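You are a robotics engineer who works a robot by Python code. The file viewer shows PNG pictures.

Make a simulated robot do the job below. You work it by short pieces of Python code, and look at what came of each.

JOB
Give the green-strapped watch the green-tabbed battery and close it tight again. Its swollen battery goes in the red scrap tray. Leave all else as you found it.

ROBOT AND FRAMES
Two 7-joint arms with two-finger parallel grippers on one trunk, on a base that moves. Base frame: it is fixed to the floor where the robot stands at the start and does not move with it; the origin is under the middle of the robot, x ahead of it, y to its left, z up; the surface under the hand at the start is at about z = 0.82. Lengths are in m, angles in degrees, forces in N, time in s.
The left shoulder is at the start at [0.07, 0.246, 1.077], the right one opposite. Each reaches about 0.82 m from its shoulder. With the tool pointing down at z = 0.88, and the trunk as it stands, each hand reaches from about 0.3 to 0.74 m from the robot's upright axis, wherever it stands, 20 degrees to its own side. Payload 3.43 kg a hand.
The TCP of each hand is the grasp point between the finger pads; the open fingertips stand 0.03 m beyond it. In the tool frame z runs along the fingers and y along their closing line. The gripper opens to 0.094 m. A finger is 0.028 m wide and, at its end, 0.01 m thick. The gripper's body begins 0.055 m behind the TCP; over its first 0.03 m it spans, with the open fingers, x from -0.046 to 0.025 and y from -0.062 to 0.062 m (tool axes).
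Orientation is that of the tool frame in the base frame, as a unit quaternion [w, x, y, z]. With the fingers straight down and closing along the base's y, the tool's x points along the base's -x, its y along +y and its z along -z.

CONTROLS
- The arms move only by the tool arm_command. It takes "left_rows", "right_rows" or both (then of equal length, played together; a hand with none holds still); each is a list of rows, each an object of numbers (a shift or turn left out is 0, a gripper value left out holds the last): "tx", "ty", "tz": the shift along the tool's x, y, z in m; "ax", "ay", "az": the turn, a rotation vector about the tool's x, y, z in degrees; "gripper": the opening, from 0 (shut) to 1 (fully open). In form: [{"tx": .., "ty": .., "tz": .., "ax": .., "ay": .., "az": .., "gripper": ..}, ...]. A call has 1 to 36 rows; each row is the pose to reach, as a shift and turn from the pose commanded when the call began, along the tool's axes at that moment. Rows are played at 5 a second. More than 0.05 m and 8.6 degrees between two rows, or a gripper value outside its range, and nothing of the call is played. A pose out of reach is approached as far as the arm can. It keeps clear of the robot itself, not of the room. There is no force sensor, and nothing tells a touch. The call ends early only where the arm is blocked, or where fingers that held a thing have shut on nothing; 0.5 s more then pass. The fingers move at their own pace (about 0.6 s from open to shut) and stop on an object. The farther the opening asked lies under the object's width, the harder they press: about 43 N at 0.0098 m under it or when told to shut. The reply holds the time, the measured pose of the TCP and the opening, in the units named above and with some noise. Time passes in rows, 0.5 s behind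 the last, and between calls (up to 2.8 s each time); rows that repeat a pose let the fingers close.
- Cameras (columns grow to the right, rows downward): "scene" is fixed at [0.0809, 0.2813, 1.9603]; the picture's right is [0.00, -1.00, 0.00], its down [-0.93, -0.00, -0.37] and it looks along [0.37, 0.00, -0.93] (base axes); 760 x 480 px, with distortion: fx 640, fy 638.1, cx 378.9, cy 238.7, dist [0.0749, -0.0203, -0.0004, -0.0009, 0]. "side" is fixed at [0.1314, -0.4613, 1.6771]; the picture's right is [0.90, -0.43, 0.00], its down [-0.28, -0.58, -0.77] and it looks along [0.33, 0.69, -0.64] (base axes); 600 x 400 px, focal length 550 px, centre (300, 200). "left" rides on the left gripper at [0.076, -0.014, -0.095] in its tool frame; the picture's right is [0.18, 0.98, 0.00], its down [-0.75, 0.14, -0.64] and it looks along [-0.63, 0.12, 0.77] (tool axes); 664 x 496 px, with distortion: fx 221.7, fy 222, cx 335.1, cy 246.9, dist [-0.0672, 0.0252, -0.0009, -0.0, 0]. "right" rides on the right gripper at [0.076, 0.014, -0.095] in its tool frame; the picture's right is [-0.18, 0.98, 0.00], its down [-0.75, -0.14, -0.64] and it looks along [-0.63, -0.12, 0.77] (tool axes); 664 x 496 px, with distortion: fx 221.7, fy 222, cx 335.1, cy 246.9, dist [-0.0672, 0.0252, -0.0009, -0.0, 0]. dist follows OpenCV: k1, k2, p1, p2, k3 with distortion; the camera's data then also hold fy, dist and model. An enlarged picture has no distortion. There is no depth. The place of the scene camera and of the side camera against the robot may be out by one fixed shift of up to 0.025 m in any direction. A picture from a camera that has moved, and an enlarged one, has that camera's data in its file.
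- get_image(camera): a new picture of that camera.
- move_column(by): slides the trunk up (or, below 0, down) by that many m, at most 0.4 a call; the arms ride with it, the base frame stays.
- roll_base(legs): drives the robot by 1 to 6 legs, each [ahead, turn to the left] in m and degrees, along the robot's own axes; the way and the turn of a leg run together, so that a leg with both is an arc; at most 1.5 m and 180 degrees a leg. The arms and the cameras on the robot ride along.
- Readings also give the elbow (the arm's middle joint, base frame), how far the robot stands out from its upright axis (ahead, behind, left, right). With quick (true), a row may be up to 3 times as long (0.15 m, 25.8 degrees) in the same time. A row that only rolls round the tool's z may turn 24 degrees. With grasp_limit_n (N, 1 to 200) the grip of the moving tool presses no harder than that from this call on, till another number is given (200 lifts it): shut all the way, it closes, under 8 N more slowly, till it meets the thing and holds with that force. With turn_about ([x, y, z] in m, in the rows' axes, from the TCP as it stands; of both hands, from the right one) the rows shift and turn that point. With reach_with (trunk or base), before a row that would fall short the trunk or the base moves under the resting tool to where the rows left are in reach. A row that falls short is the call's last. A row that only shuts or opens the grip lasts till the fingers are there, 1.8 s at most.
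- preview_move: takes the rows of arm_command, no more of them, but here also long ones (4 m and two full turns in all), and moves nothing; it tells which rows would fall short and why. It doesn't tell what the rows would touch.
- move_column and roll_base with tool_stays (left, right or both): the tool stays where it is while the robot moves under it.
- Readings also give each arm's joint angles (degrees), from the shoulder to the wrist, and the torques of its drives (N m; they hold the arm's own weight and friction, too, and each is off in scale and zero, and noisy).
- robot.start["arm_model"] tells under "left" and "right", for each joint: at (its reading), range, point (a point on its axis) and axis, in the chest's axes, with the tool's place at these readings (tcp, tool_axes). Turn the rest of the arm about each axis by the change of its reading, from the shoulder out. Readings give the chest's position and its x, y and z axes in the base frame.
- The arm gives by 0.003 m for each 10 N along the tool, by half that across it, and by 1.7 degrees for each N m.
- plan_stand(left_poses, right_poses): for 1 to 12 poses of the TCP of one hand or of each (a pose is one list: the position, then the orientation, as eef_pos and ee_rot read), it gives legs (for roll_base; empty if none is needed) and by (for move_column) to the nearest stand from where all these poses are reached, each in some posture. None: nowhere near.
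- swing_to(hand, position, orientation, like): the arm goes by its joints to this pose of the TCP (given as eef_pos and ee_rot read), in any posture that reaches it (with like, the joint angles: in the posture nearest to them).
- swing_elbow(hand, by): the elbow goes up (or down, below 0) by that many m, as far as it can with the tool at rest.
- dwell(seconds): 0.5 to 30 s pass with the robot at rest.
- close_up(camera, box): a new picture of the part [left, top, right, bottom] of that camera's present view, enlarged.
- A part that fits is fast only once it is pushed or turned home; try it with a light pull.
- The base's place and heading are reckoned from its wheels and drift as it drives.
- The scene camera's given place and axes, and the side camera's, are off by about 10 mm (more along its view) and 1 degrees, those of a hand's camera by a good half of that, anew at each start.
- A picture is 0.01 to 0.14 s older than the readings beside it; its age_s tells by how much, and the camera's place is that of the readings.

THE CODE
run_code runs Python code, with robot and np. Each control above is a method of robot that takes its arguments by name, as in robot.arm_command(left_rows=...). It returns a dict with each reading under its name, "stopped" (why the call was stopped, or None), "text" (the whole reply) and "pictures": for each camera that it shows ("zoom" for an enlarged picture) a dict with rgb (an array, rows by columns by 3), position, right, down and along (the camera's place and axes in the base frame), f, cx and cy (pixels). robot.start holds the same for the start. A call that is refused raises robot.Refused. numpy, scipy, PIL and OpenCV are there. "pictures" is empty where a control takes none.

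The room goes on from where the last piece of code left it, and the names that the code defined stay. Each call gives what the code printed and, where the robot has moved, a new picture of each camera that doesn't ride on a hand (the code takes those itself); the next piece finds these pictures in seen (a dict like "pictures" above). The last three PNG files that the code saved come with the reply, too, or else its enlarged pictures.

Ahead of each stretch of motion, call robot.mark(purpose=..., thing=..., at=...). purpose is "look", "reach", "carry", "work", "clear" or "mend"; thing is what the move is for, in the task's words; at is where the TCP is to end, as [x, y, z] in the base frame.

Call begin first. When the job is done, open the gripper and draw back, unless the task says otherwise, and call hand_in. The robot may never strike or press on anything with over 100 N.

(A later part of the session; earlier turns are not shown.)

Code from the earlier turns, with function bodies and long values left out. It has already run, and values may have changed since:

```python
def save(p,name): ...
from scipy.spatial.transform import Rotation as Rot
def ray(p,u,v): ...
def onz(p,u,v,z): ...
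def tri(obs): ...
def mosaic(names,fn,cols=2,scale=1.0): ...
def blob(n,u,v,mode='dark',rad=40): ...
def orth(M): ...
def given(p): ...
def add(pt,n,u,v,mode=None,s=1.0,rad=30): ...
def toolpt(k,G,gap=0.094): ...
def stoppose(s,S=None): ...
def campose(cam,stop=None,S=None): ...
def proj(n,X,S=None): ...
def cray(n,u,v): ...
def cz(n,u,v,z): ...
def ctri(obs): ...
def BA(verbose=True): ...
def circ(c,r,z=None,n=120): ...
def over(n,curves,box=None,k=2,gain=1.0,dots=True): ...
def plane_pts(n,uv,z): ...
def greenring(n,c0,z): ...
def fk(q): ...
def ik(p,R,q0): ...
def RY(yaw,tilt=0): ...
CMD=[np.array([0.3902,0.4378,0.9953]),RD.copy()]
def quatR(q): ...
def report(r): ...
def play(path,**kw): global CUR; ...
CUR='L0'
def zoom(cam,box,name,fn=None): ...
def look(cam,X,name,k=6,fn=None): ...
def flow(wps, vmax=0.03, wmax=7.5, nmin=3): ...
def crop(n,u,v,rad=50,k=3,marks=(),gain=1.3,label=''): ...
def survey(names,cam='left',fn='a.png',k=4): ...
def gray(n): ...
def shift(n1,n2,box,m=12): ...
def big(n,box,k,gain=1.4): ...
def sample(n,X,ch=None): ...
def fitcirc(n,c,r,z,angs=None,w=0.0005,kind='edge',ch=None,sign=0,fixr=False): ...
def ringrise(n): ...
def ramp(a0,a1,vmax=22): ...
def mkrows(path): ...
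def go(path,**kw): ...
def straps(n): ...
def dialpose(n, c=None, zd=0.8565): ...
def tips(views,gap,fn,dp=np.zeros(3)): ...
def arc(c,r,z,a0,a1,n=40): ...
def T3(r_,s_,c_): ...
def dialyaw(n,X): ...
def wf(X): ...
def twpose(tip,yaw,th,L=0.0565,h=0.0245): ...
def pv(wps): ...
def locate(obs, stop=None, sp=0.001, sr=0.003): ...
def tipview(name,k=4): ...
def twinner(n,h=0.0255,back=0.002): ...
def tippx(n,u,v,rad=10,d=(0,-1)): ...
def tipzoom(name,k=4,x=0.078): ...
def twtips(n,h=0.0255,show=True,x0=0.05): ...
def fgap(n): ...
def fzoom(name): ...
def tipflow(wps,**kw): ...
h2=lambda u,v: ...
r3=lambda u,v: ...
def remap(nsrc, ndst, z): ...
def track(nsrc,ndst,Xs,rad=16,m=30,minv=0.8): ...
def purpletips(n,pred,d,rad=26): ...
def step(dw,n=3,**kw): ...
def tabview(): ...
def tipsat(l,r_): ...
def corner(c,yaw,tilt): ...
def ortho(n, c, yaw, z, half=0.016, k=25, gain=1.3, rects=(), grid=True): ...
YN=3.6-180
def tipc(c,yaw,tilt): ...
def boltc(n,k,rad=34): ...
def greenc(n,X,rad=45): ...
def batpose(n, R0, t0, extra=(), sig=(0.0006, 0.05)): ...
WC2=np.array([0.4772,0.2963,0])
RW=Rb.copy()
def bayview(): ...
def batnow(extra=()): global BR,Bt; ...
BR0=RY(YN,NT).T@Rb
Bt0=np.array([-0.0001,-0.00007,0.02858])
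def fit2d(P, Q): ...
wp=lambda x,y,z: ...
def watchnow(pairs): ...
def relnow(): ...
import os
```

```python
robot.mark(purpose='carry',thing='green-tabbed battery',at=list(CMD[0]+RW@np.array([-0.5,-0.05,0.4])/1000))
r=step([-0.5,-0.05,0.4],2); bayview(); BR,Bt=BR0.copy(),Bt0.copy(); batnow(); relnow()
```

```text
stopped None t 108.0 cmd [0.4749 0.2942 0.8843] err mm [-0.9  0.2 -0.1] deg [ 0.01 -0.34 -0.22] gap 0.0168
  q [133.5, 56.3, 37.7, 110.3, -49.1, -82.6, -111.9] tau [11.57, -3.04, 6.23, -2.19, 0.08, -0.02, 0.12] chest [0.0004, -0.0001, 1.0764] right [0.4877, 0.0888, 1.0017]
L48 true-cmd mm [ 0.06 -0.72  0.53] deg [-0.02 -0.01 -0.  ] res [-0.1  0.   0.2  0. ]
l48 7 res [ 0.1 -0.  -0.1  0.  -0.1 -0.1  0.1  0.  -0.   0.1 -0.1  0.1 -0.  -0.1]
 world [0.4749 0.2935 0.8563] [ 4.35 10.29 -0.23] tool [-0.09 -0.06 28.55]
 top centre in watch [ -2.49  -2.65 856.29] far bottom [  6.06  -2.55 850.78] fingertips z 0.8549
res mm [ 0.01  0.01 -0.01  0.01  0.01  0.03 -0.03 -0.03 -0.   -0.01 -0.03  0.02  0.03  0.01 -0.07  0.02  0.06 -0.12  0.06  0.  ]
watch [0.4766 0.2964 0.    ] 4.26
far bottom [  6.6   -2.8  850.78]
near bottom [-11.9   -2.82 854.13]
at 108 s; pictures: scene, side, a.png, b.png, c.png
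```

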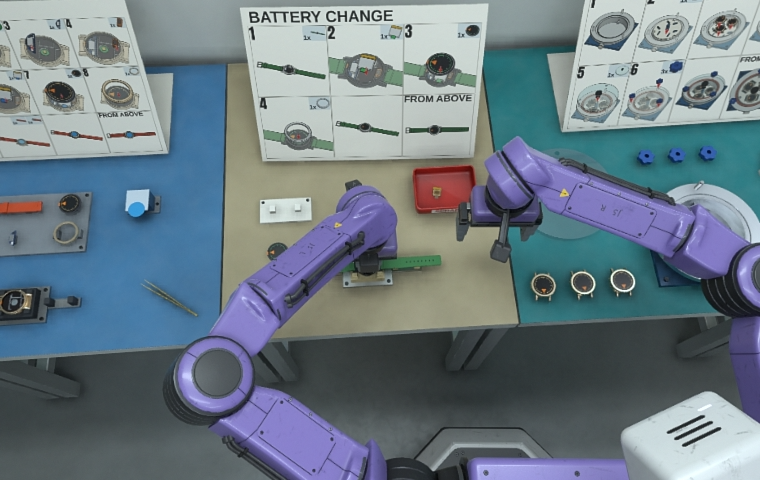

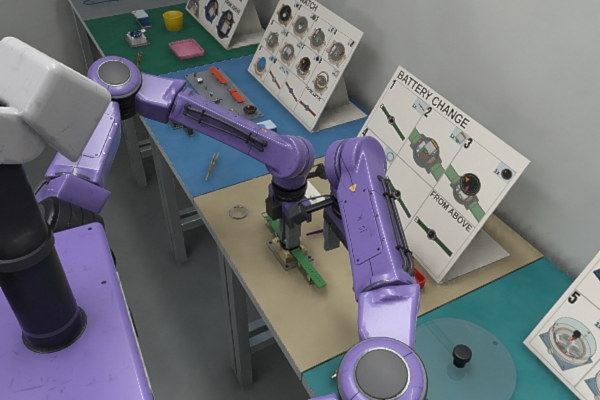

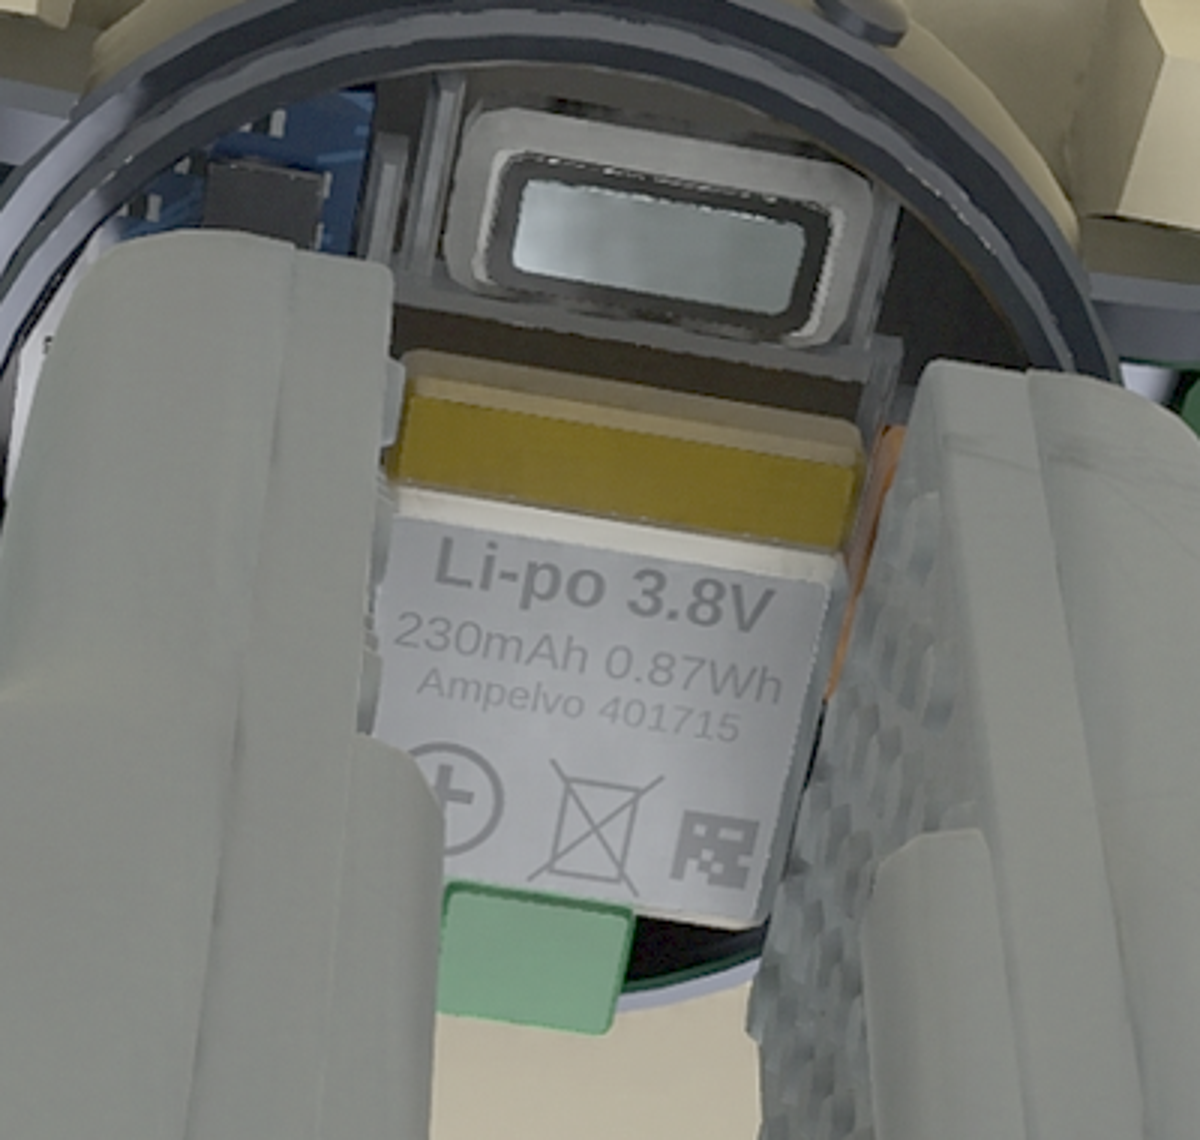

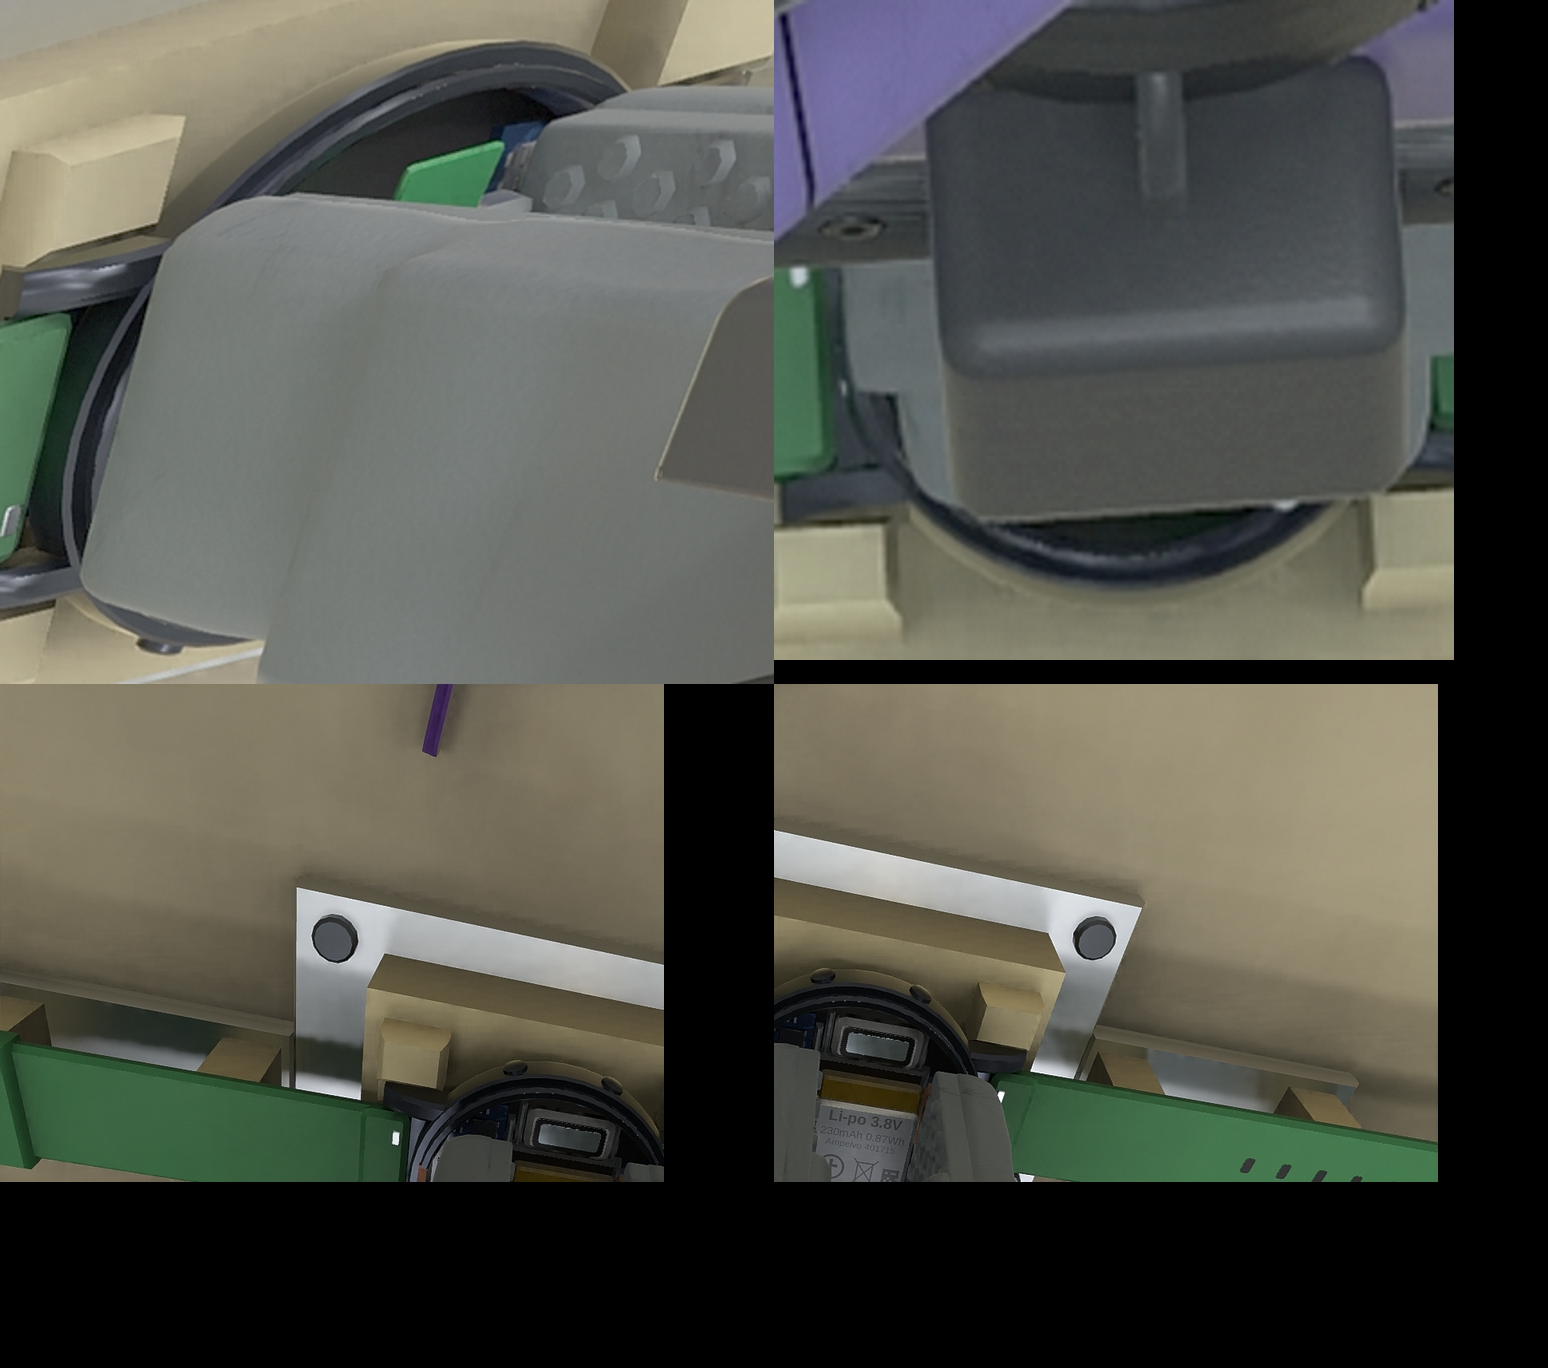

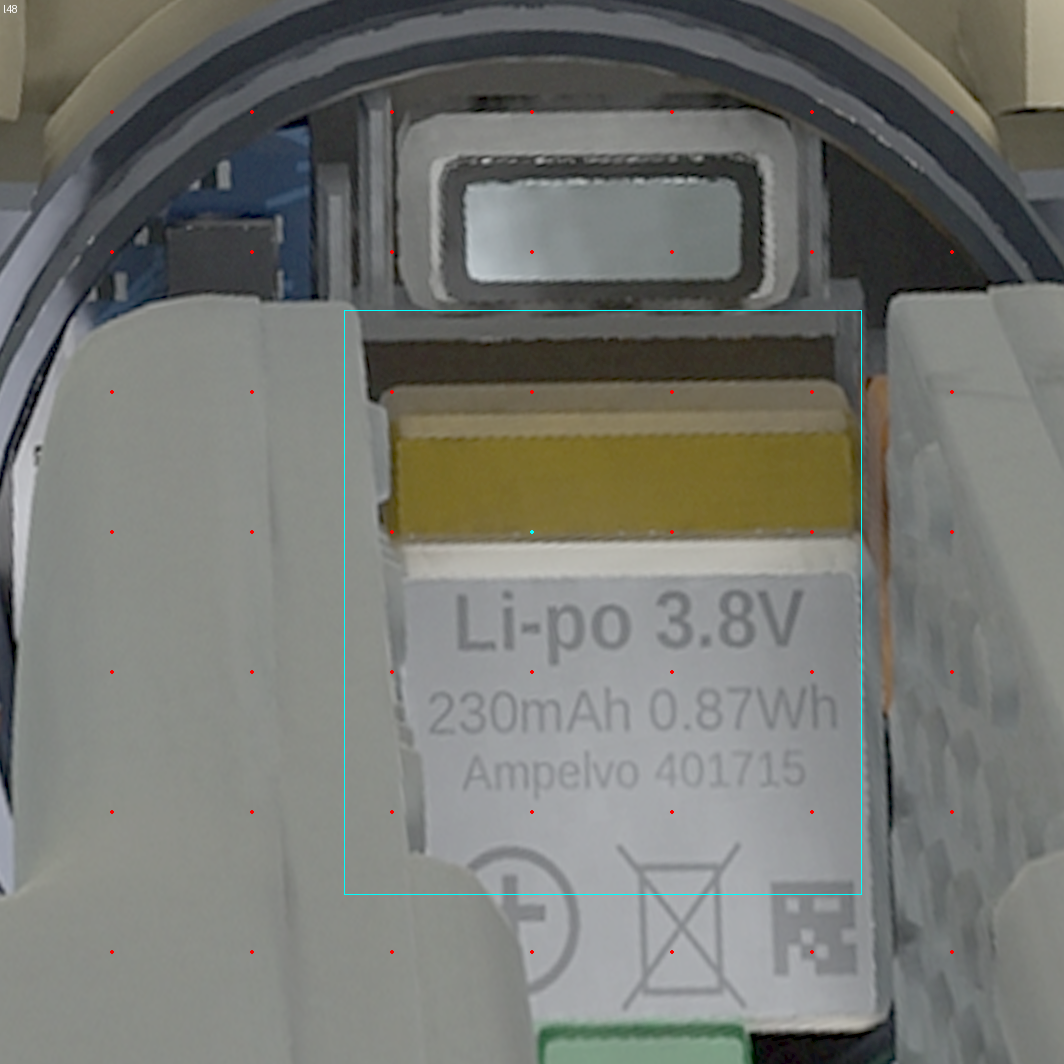

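```python
robot.mark(purpose='clear',thing='green-tabbed battery',at=list(CMD[0]))
r=go([(CMD[0].copy(),CMD[1],0.024)])
bayview()
ortho('l'+CUR[1:],WC2,3.6,0.8513,0.019,28,1.9,rects=[(-12.95,7.9,-11.75,6.7)]).save('c.png')
```

```text
stopped None t 108.8 cmd [0.4749 0.2942 0.8843] err mm [-0.6  0.5 -0.5] deg [-0.11 -0.23  0.12] gap 0.0251
  q [133.5, 56.3, 37.6, 110.2, -49.1, -82.5, -111.6] tau [11.27, -3.67, 6.16, -2.41, 0.02, 0.04, 0.14] chest [0.0004, -0.0001, 1.0764] right [0.4877, 0.0889, 1.0017]
L49 true-cmd mm [ 0.2  -0.44  0.26] deg [ 0.04 -0.01  0.2 ] res [-0.2  0.7  0.3 -0.7]
at 109 s; pictures: scene, side, a.png, b.png, c.png
```

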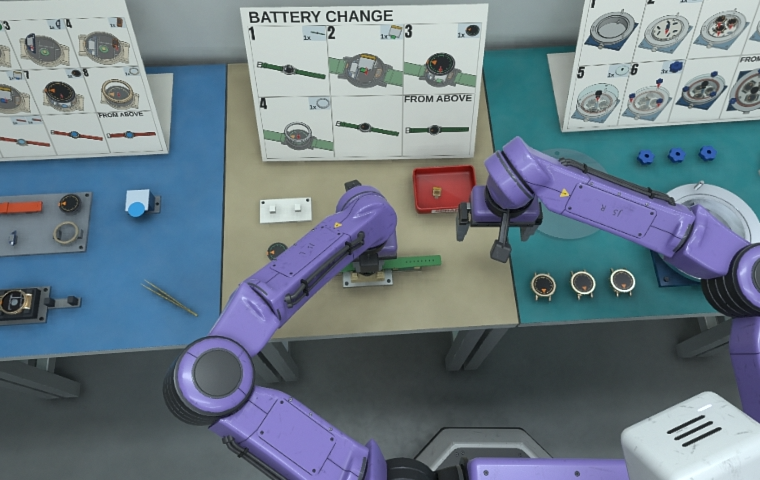

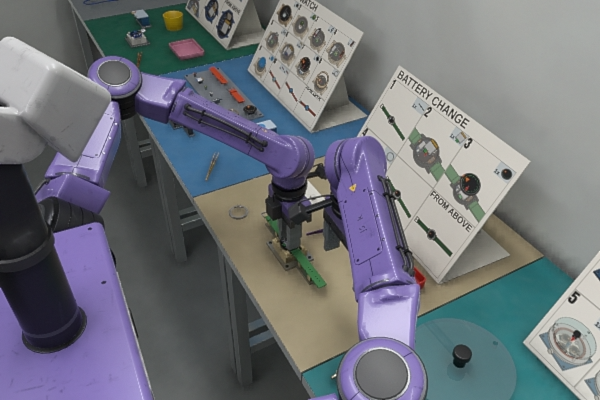

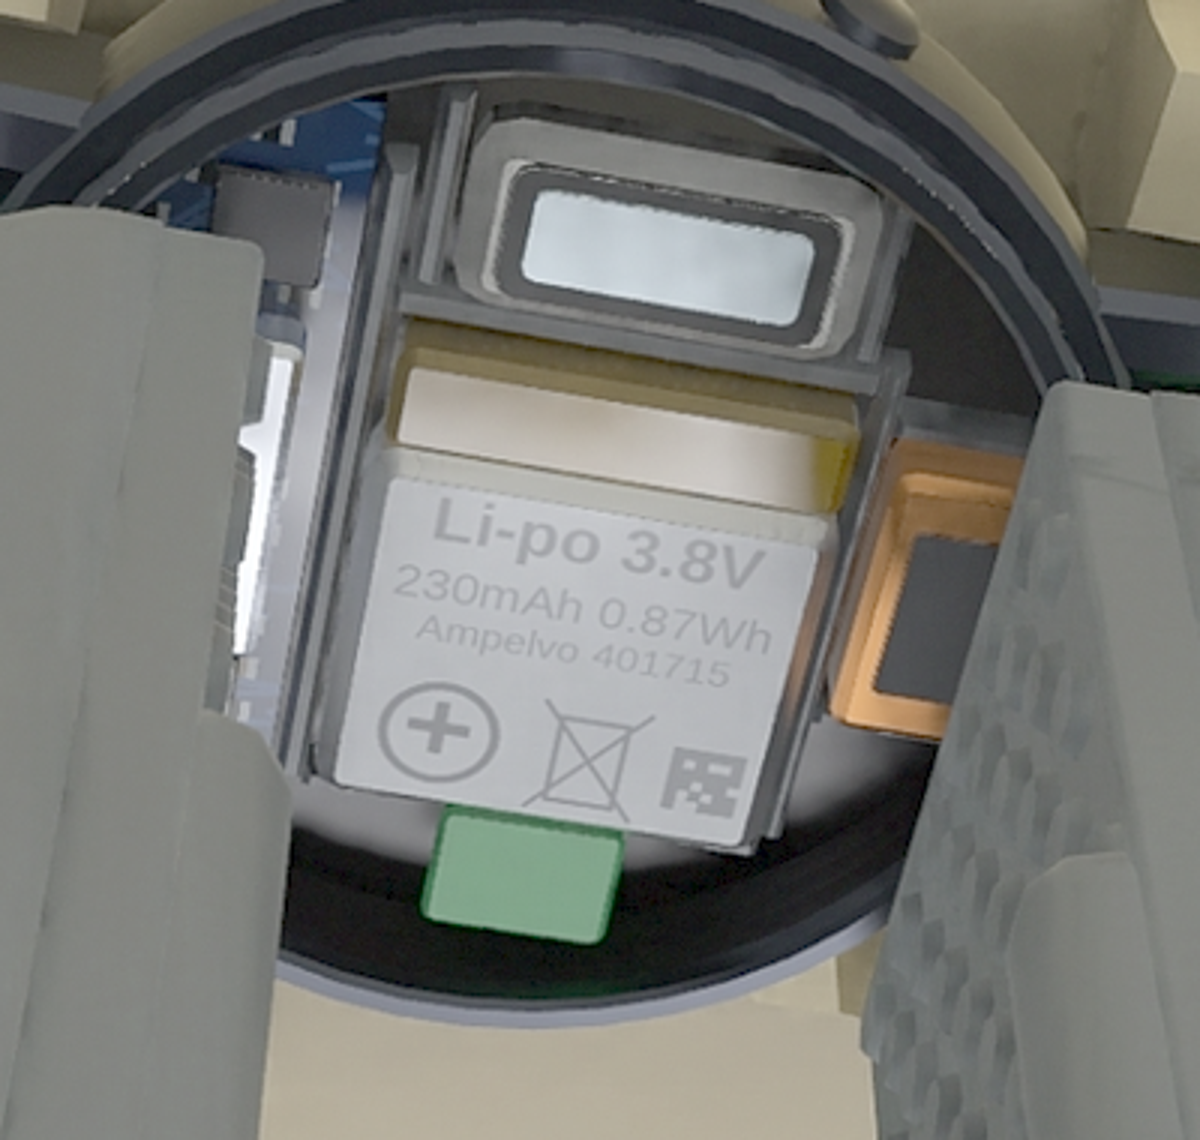

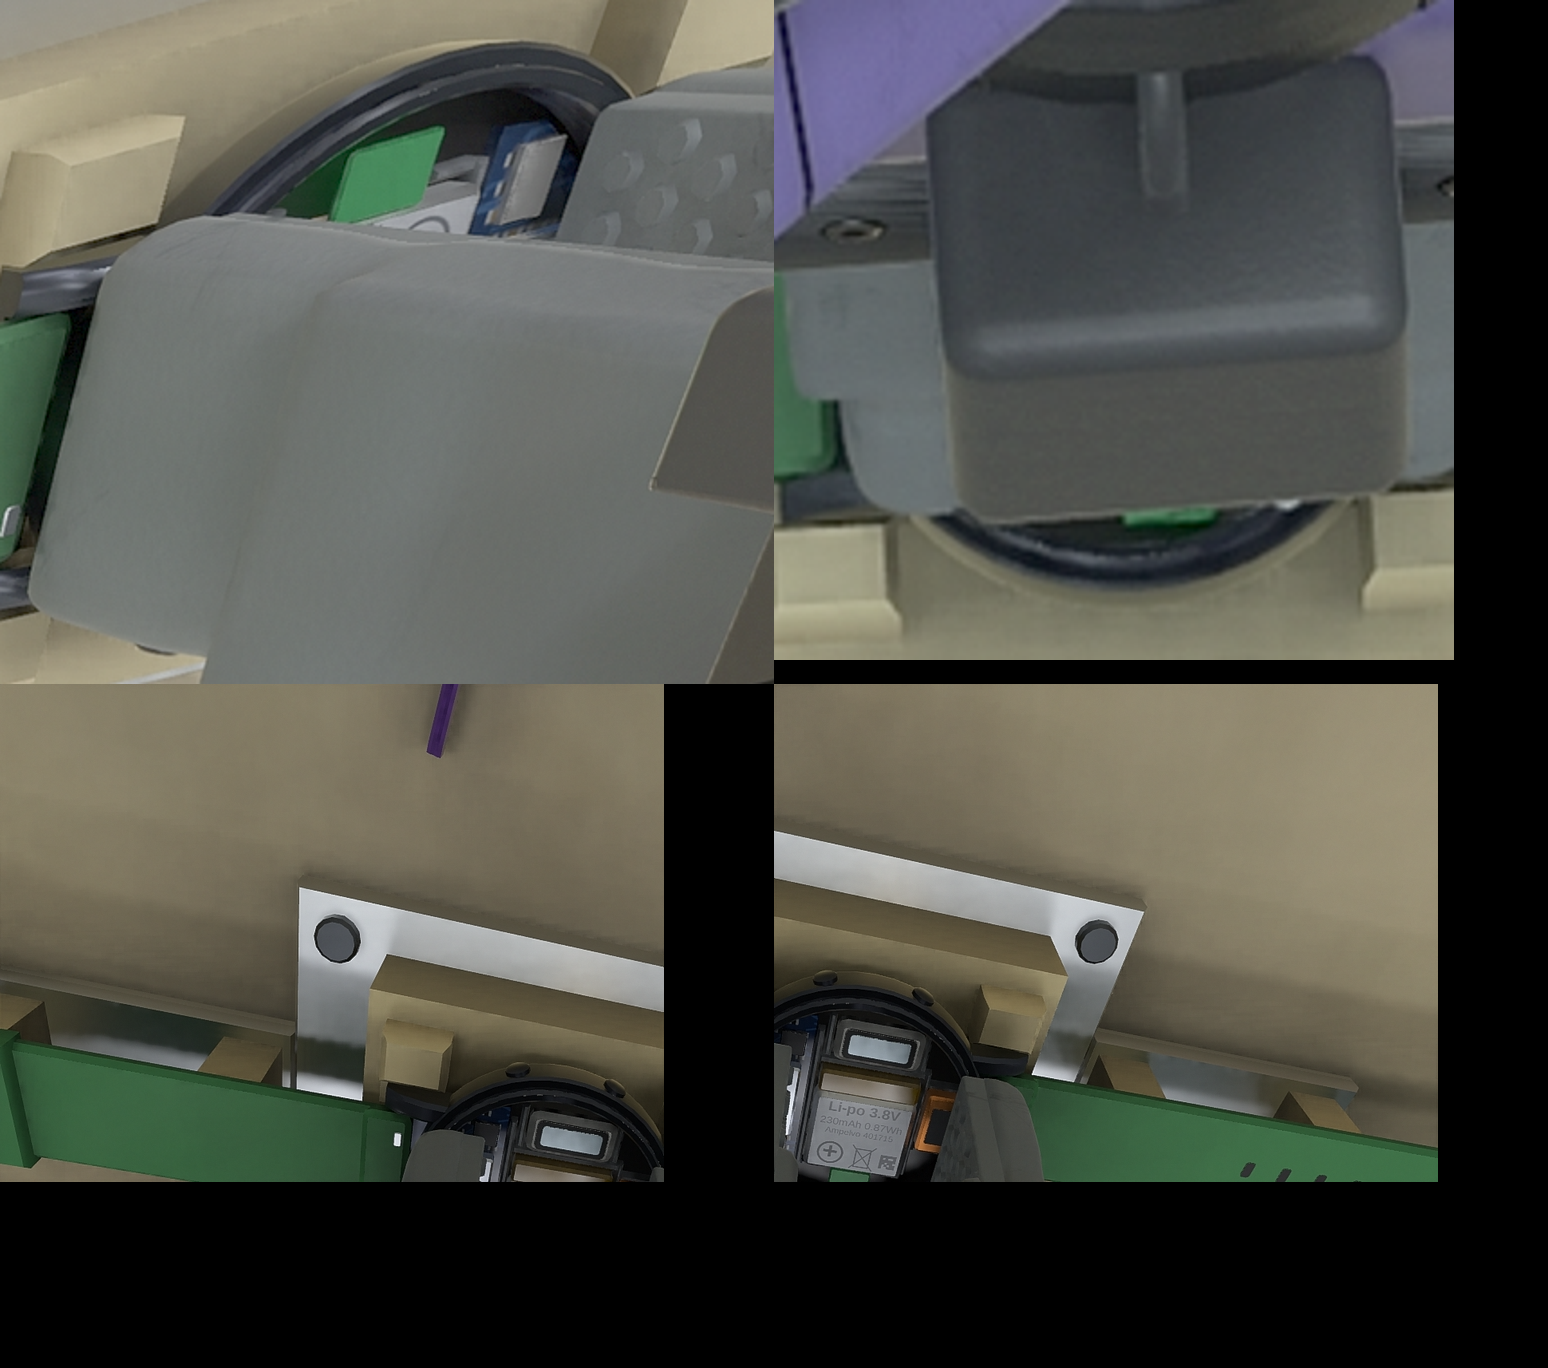

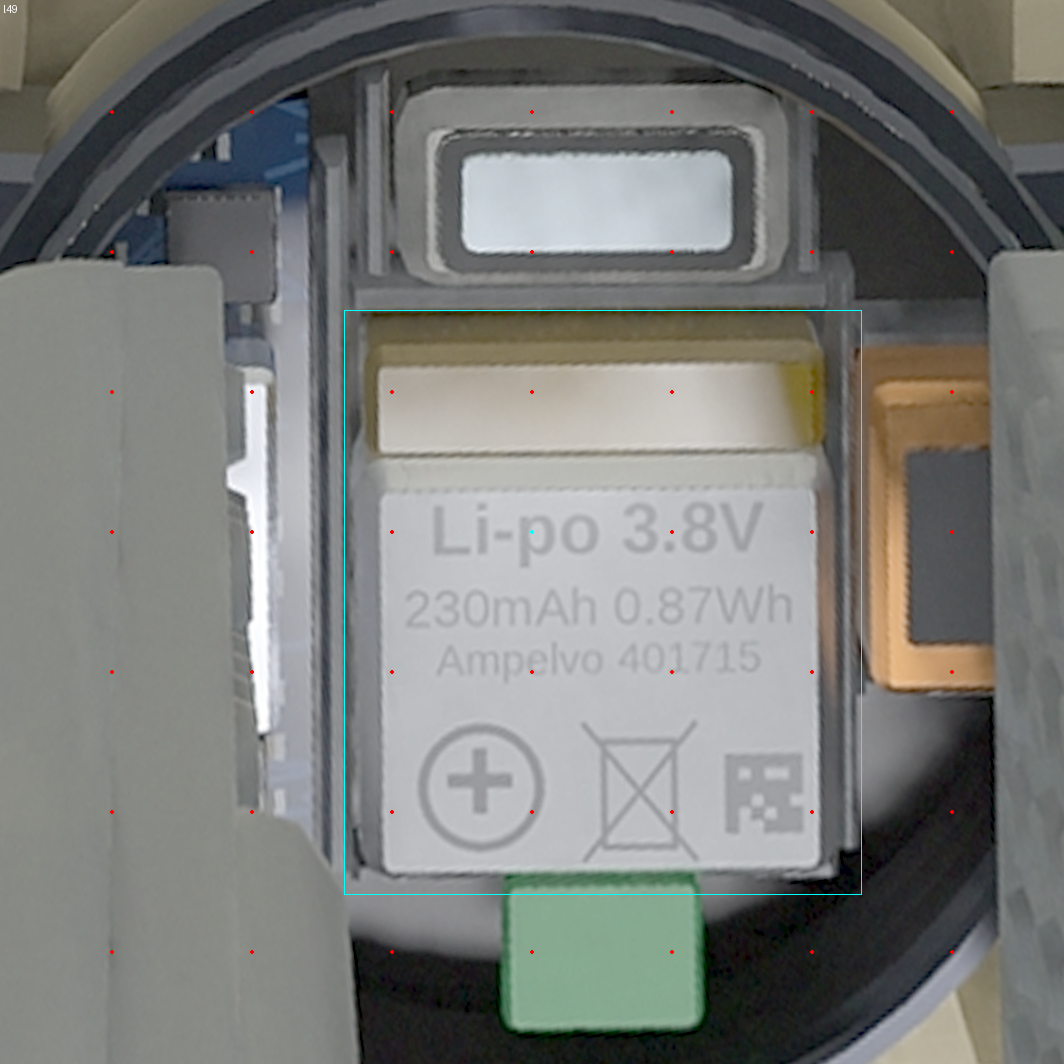

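```python
bayview()
n='l'+CUR[1:]
Rw=Rot.from_euler('z',4.3,degrees=True).as_matrix()
t0=np.array([0.4766,0.2964,0.8513])+Rw@np.array([-0.0025,-0.0025,0])
a,b=batpose(n,Rw,t0,(),sig=(0.002,0.1))
p,R=stoppose(CUR); a,b=batpose(n,R@a,p+R@b,(),sig=(0.002,0.1))
print(Rw.T@(p+R@b-np.array([0.4766,0.2964,0]))*1000)
mosaic([big('r18_6',(250,60,480,220),3.5,1.6),big('r49',(250,60,480,220),3.5,1.6)],'c.png')
```

```text
L49 true-cmd mm [ 0.2  -0.46  0.23] deg [ 0.04 -0.01  0.21] res [-0.2  0.7  0.3 -0.8]
l49 6 res [ 0.1 -0.1 -0.   0.  -0.  -0.   0.1 -0.1 -0.   0.  -0.1  0.2]
 world [0.4744 0.2938 0.8519] [ 4.17  0.11 -0.02] tool [-0.7  -0.16 32.62]
l49 6 res [0. 0. 0. 0. 0. 0. 0. 0. 0. 0. 0. 0.]
 world [0.4744 0.2938 0.8519] [ 4.17  0.11 -0.02] tool [-0.7  -0.16 32.62]
[ -2.3868  -2.3876 851.9164]
at 109 s; pictures: a.png, b.png, c.png
```

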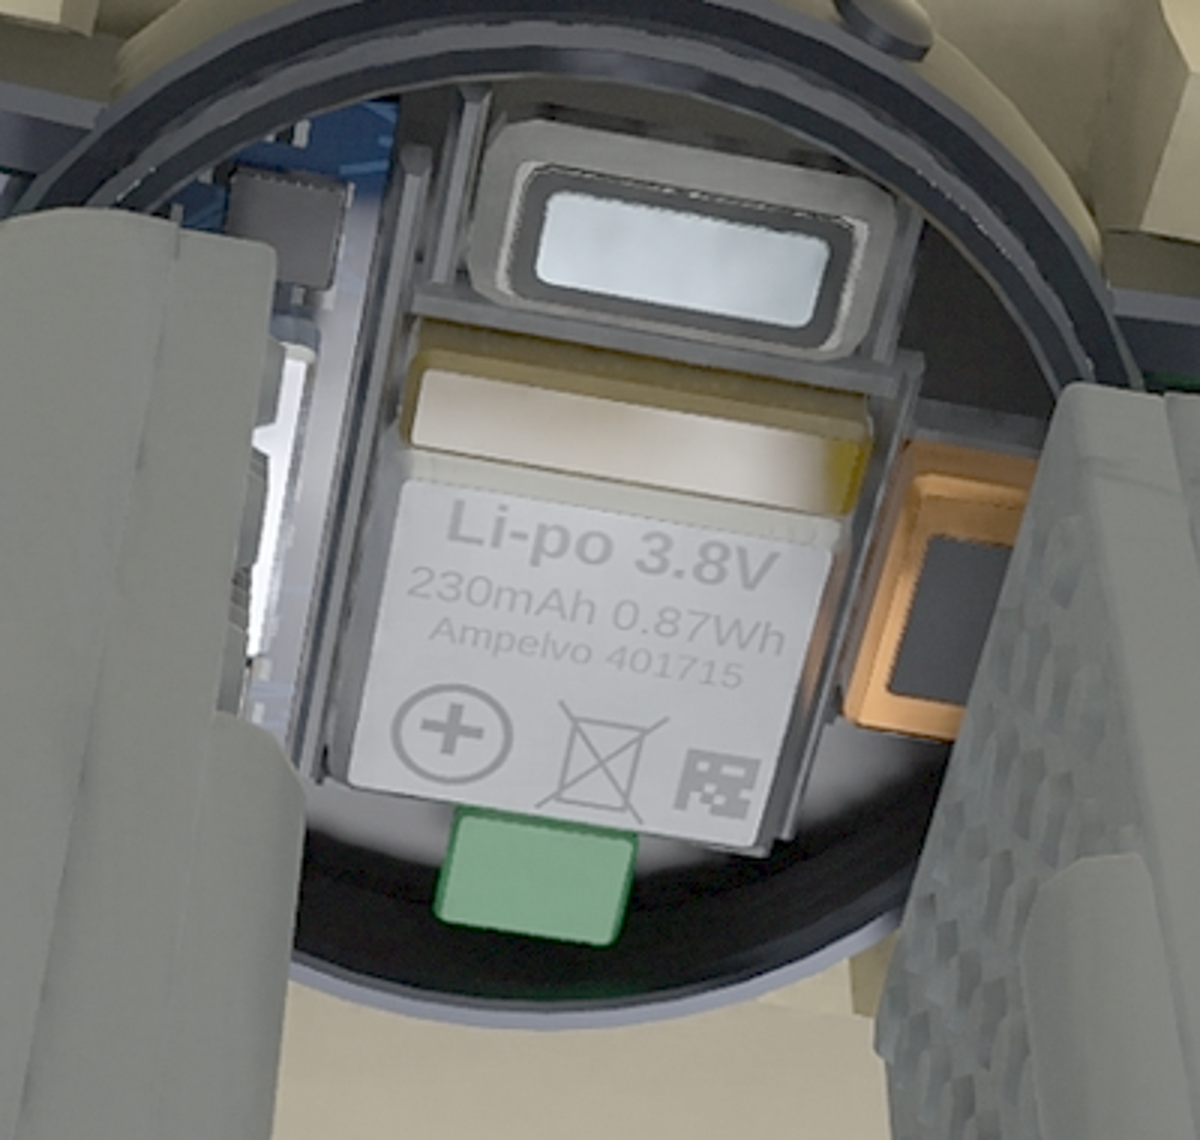

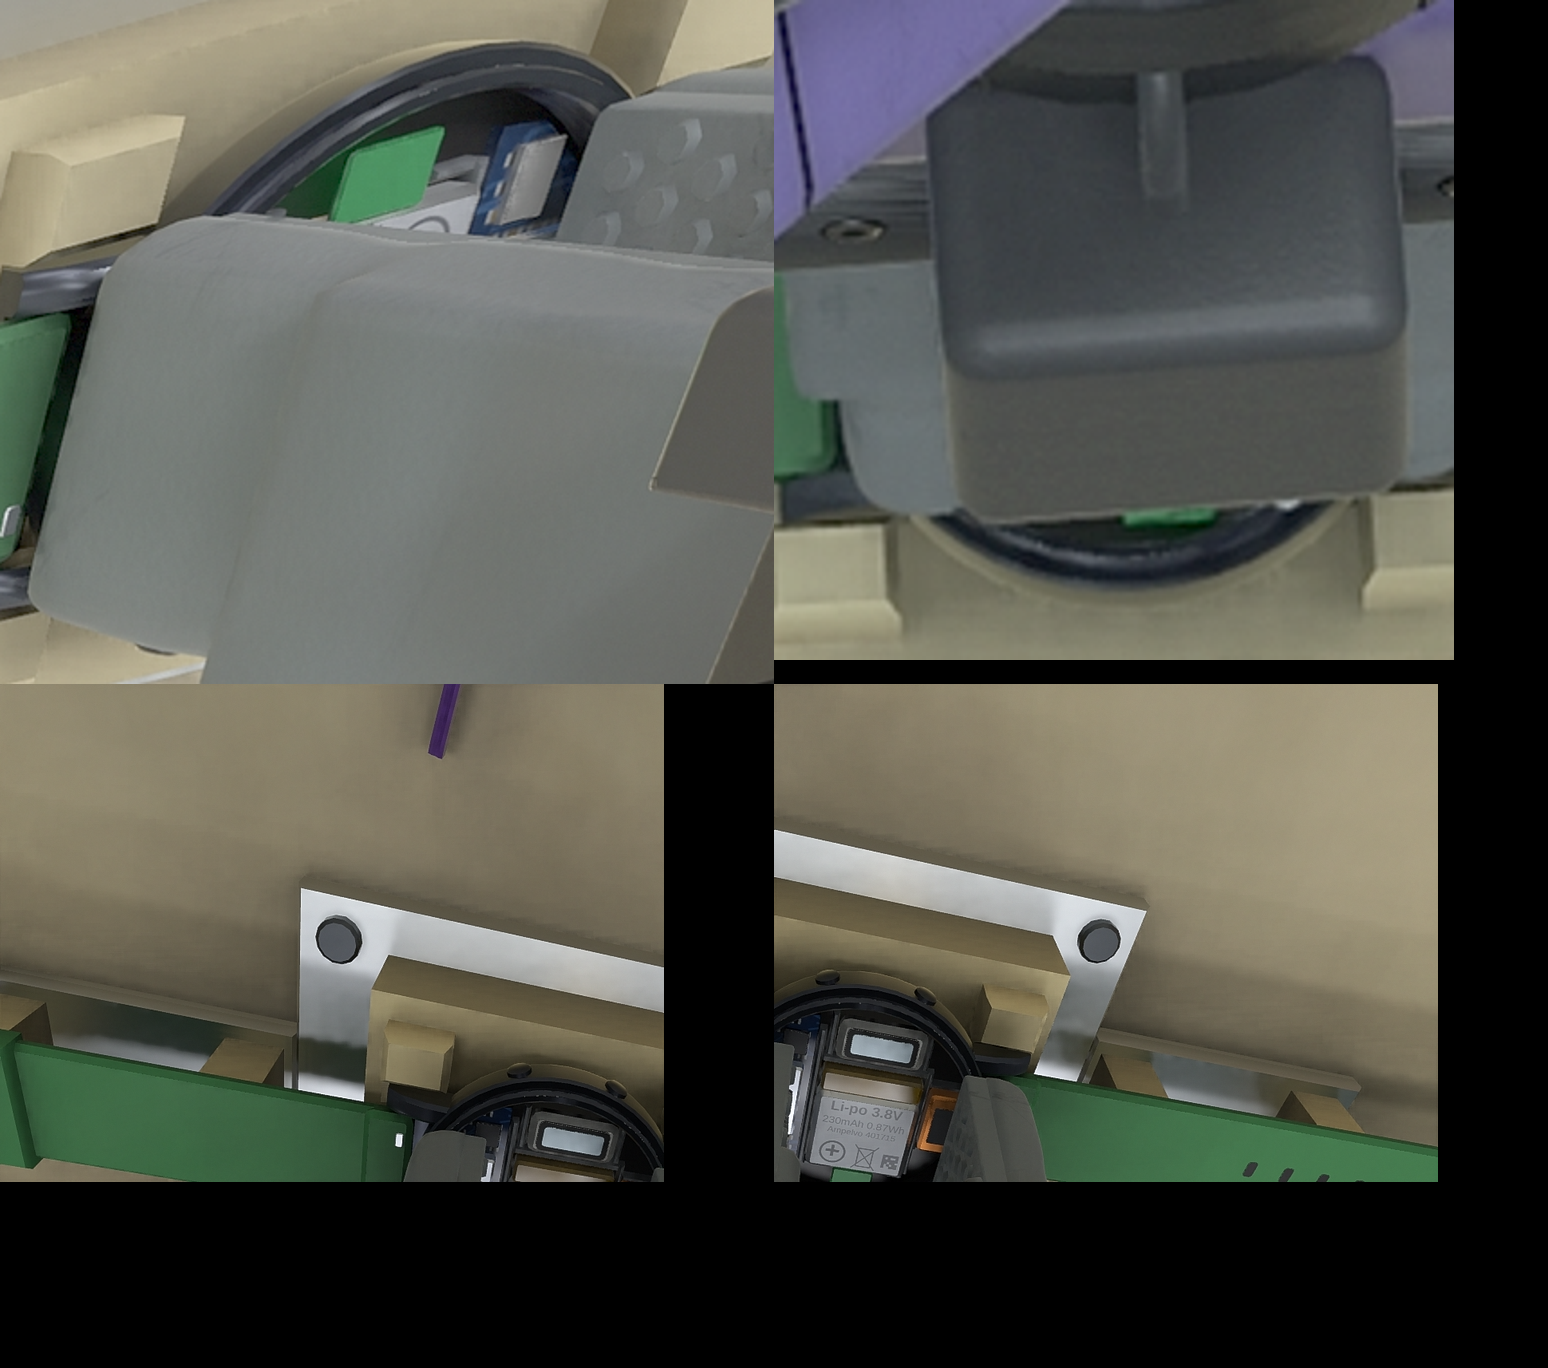

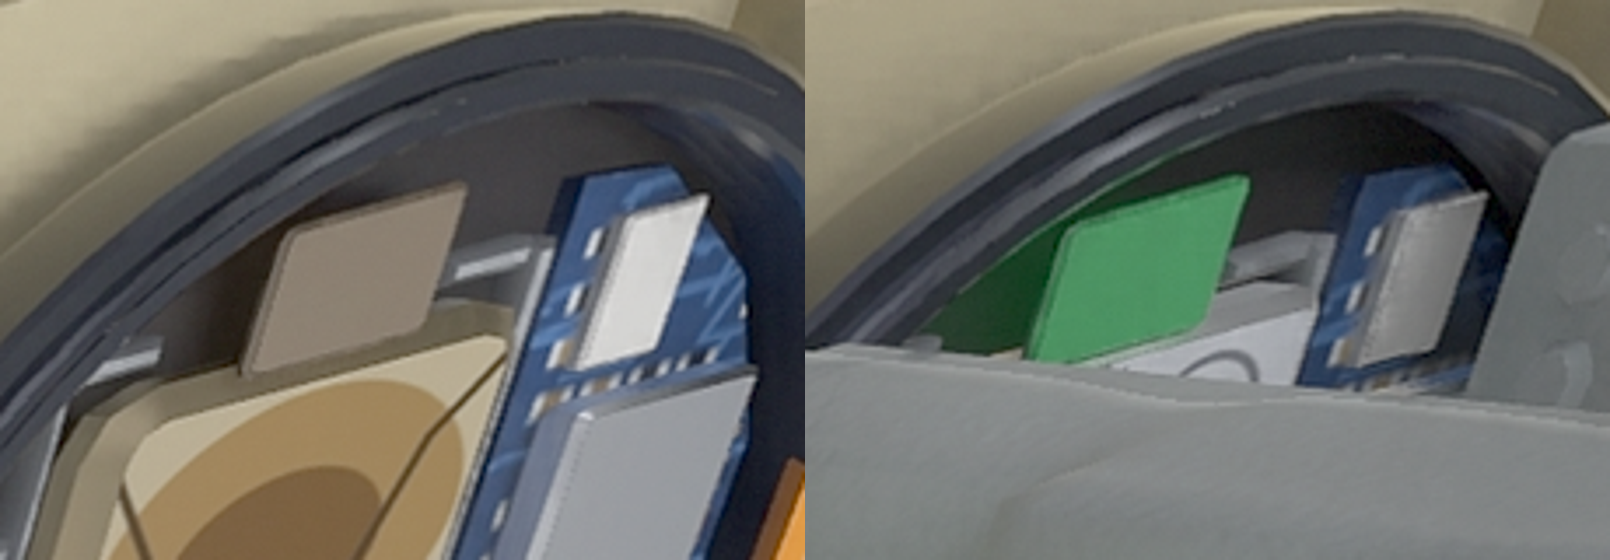

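```python
print(RY(YN,10))
ims=[]
for z in [0.8505,0.8520]:
    for n in ['c34w','r34w','s34w']:
        ims.append(ortho(n,WC2,3.6,z,0.022,12,1.6))
mosaic(ims,'a.png',3)
```

```text
[[ 0.9829  0.0628  0.1733]
 [ 0.0618 -0.998   0.0109]
 [ 0.1736  0.     -0.9848]]
at 109 s; pictures: a.png
```

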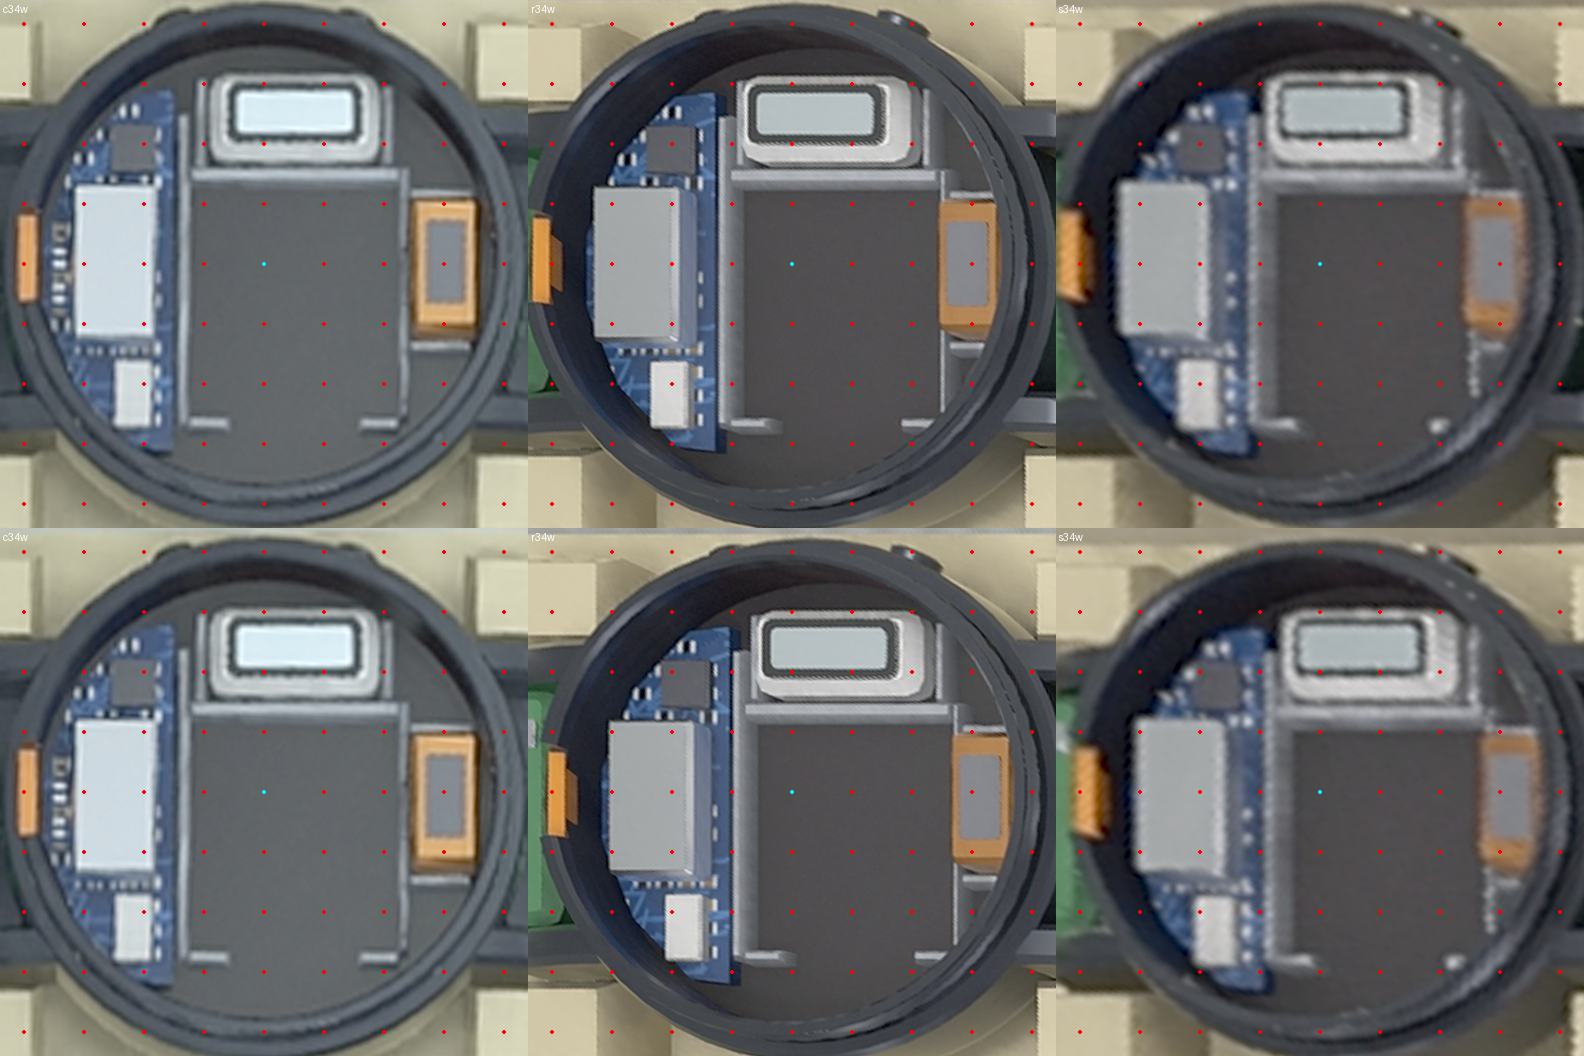

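```python
WC3=np.array([0.4766,0.2964,0]); RW3=Rot.from_euler('z',4.3,degrees=True).as_matrix(); YB=YN+0.75
cp=WC3+RW3@np.array([-0.0045,-0.0014,0])
c0=CMD[0]+CMD[1]@np.array([-0.014,0,0.03]); print(c0,cp)
path=[]
for f,z,tl,g in [(0.08,0.8555,1.5,0.016),(0.3,0.8572,4.5,0.006),(0.6,0.858,8,0.0),(0.85,0.8578,11,0.0),(0.98,0.8565,12,0.0),(1,0.8545,12,0.0),(1,0.8525,12,0.0),(1,0.8508,12,0.0),(1,0.8495,12,0.0)]:
    c=c0+(cp-c0)*f; c[2]=z; path.append((corner(c,YB,tl),RY(YB,tl),g))
robot.mark(purpose='work',thing='green-tabbed battery',at=list(path[-1][0]))
r=go(path,grasp_limit_n=200)
bayview()
ortho('l'+CUR[1:],WC2,3.6,0.8513,0.019,28,1.9,rects=[(-12.95,7.9,-11.75,6.7)]).save('c.png')
```

```text
[0.4609 0.2931 0.8543] [0.4722 0.2947 0.    ]
stopped None t 110.8 cmd [0.4797 0.2952 0.8818] err mm [ 0.4 -0.   2.1] deg [0.11 0.06 0.04] gap 0.0001
  q [135.2, 62.5, 37.4, 118.0, -66.1, -76.0, -106.2] tau [8.85, -3.94, 5.66, -1.74, -0.1, 0.08, 0.02] chest [0.0, -0.0003, 1.0767] right [0.4874, 0.0887, 1.0019]
L50 true-cmd mm [-0.14 -0.06  1.93] deg [ 0.02 -0.01  0.17] res [-0.6  0.6  0.6 -0.5]
at 111 s; pictures: scene, side, a.png, b.png, c.png
```

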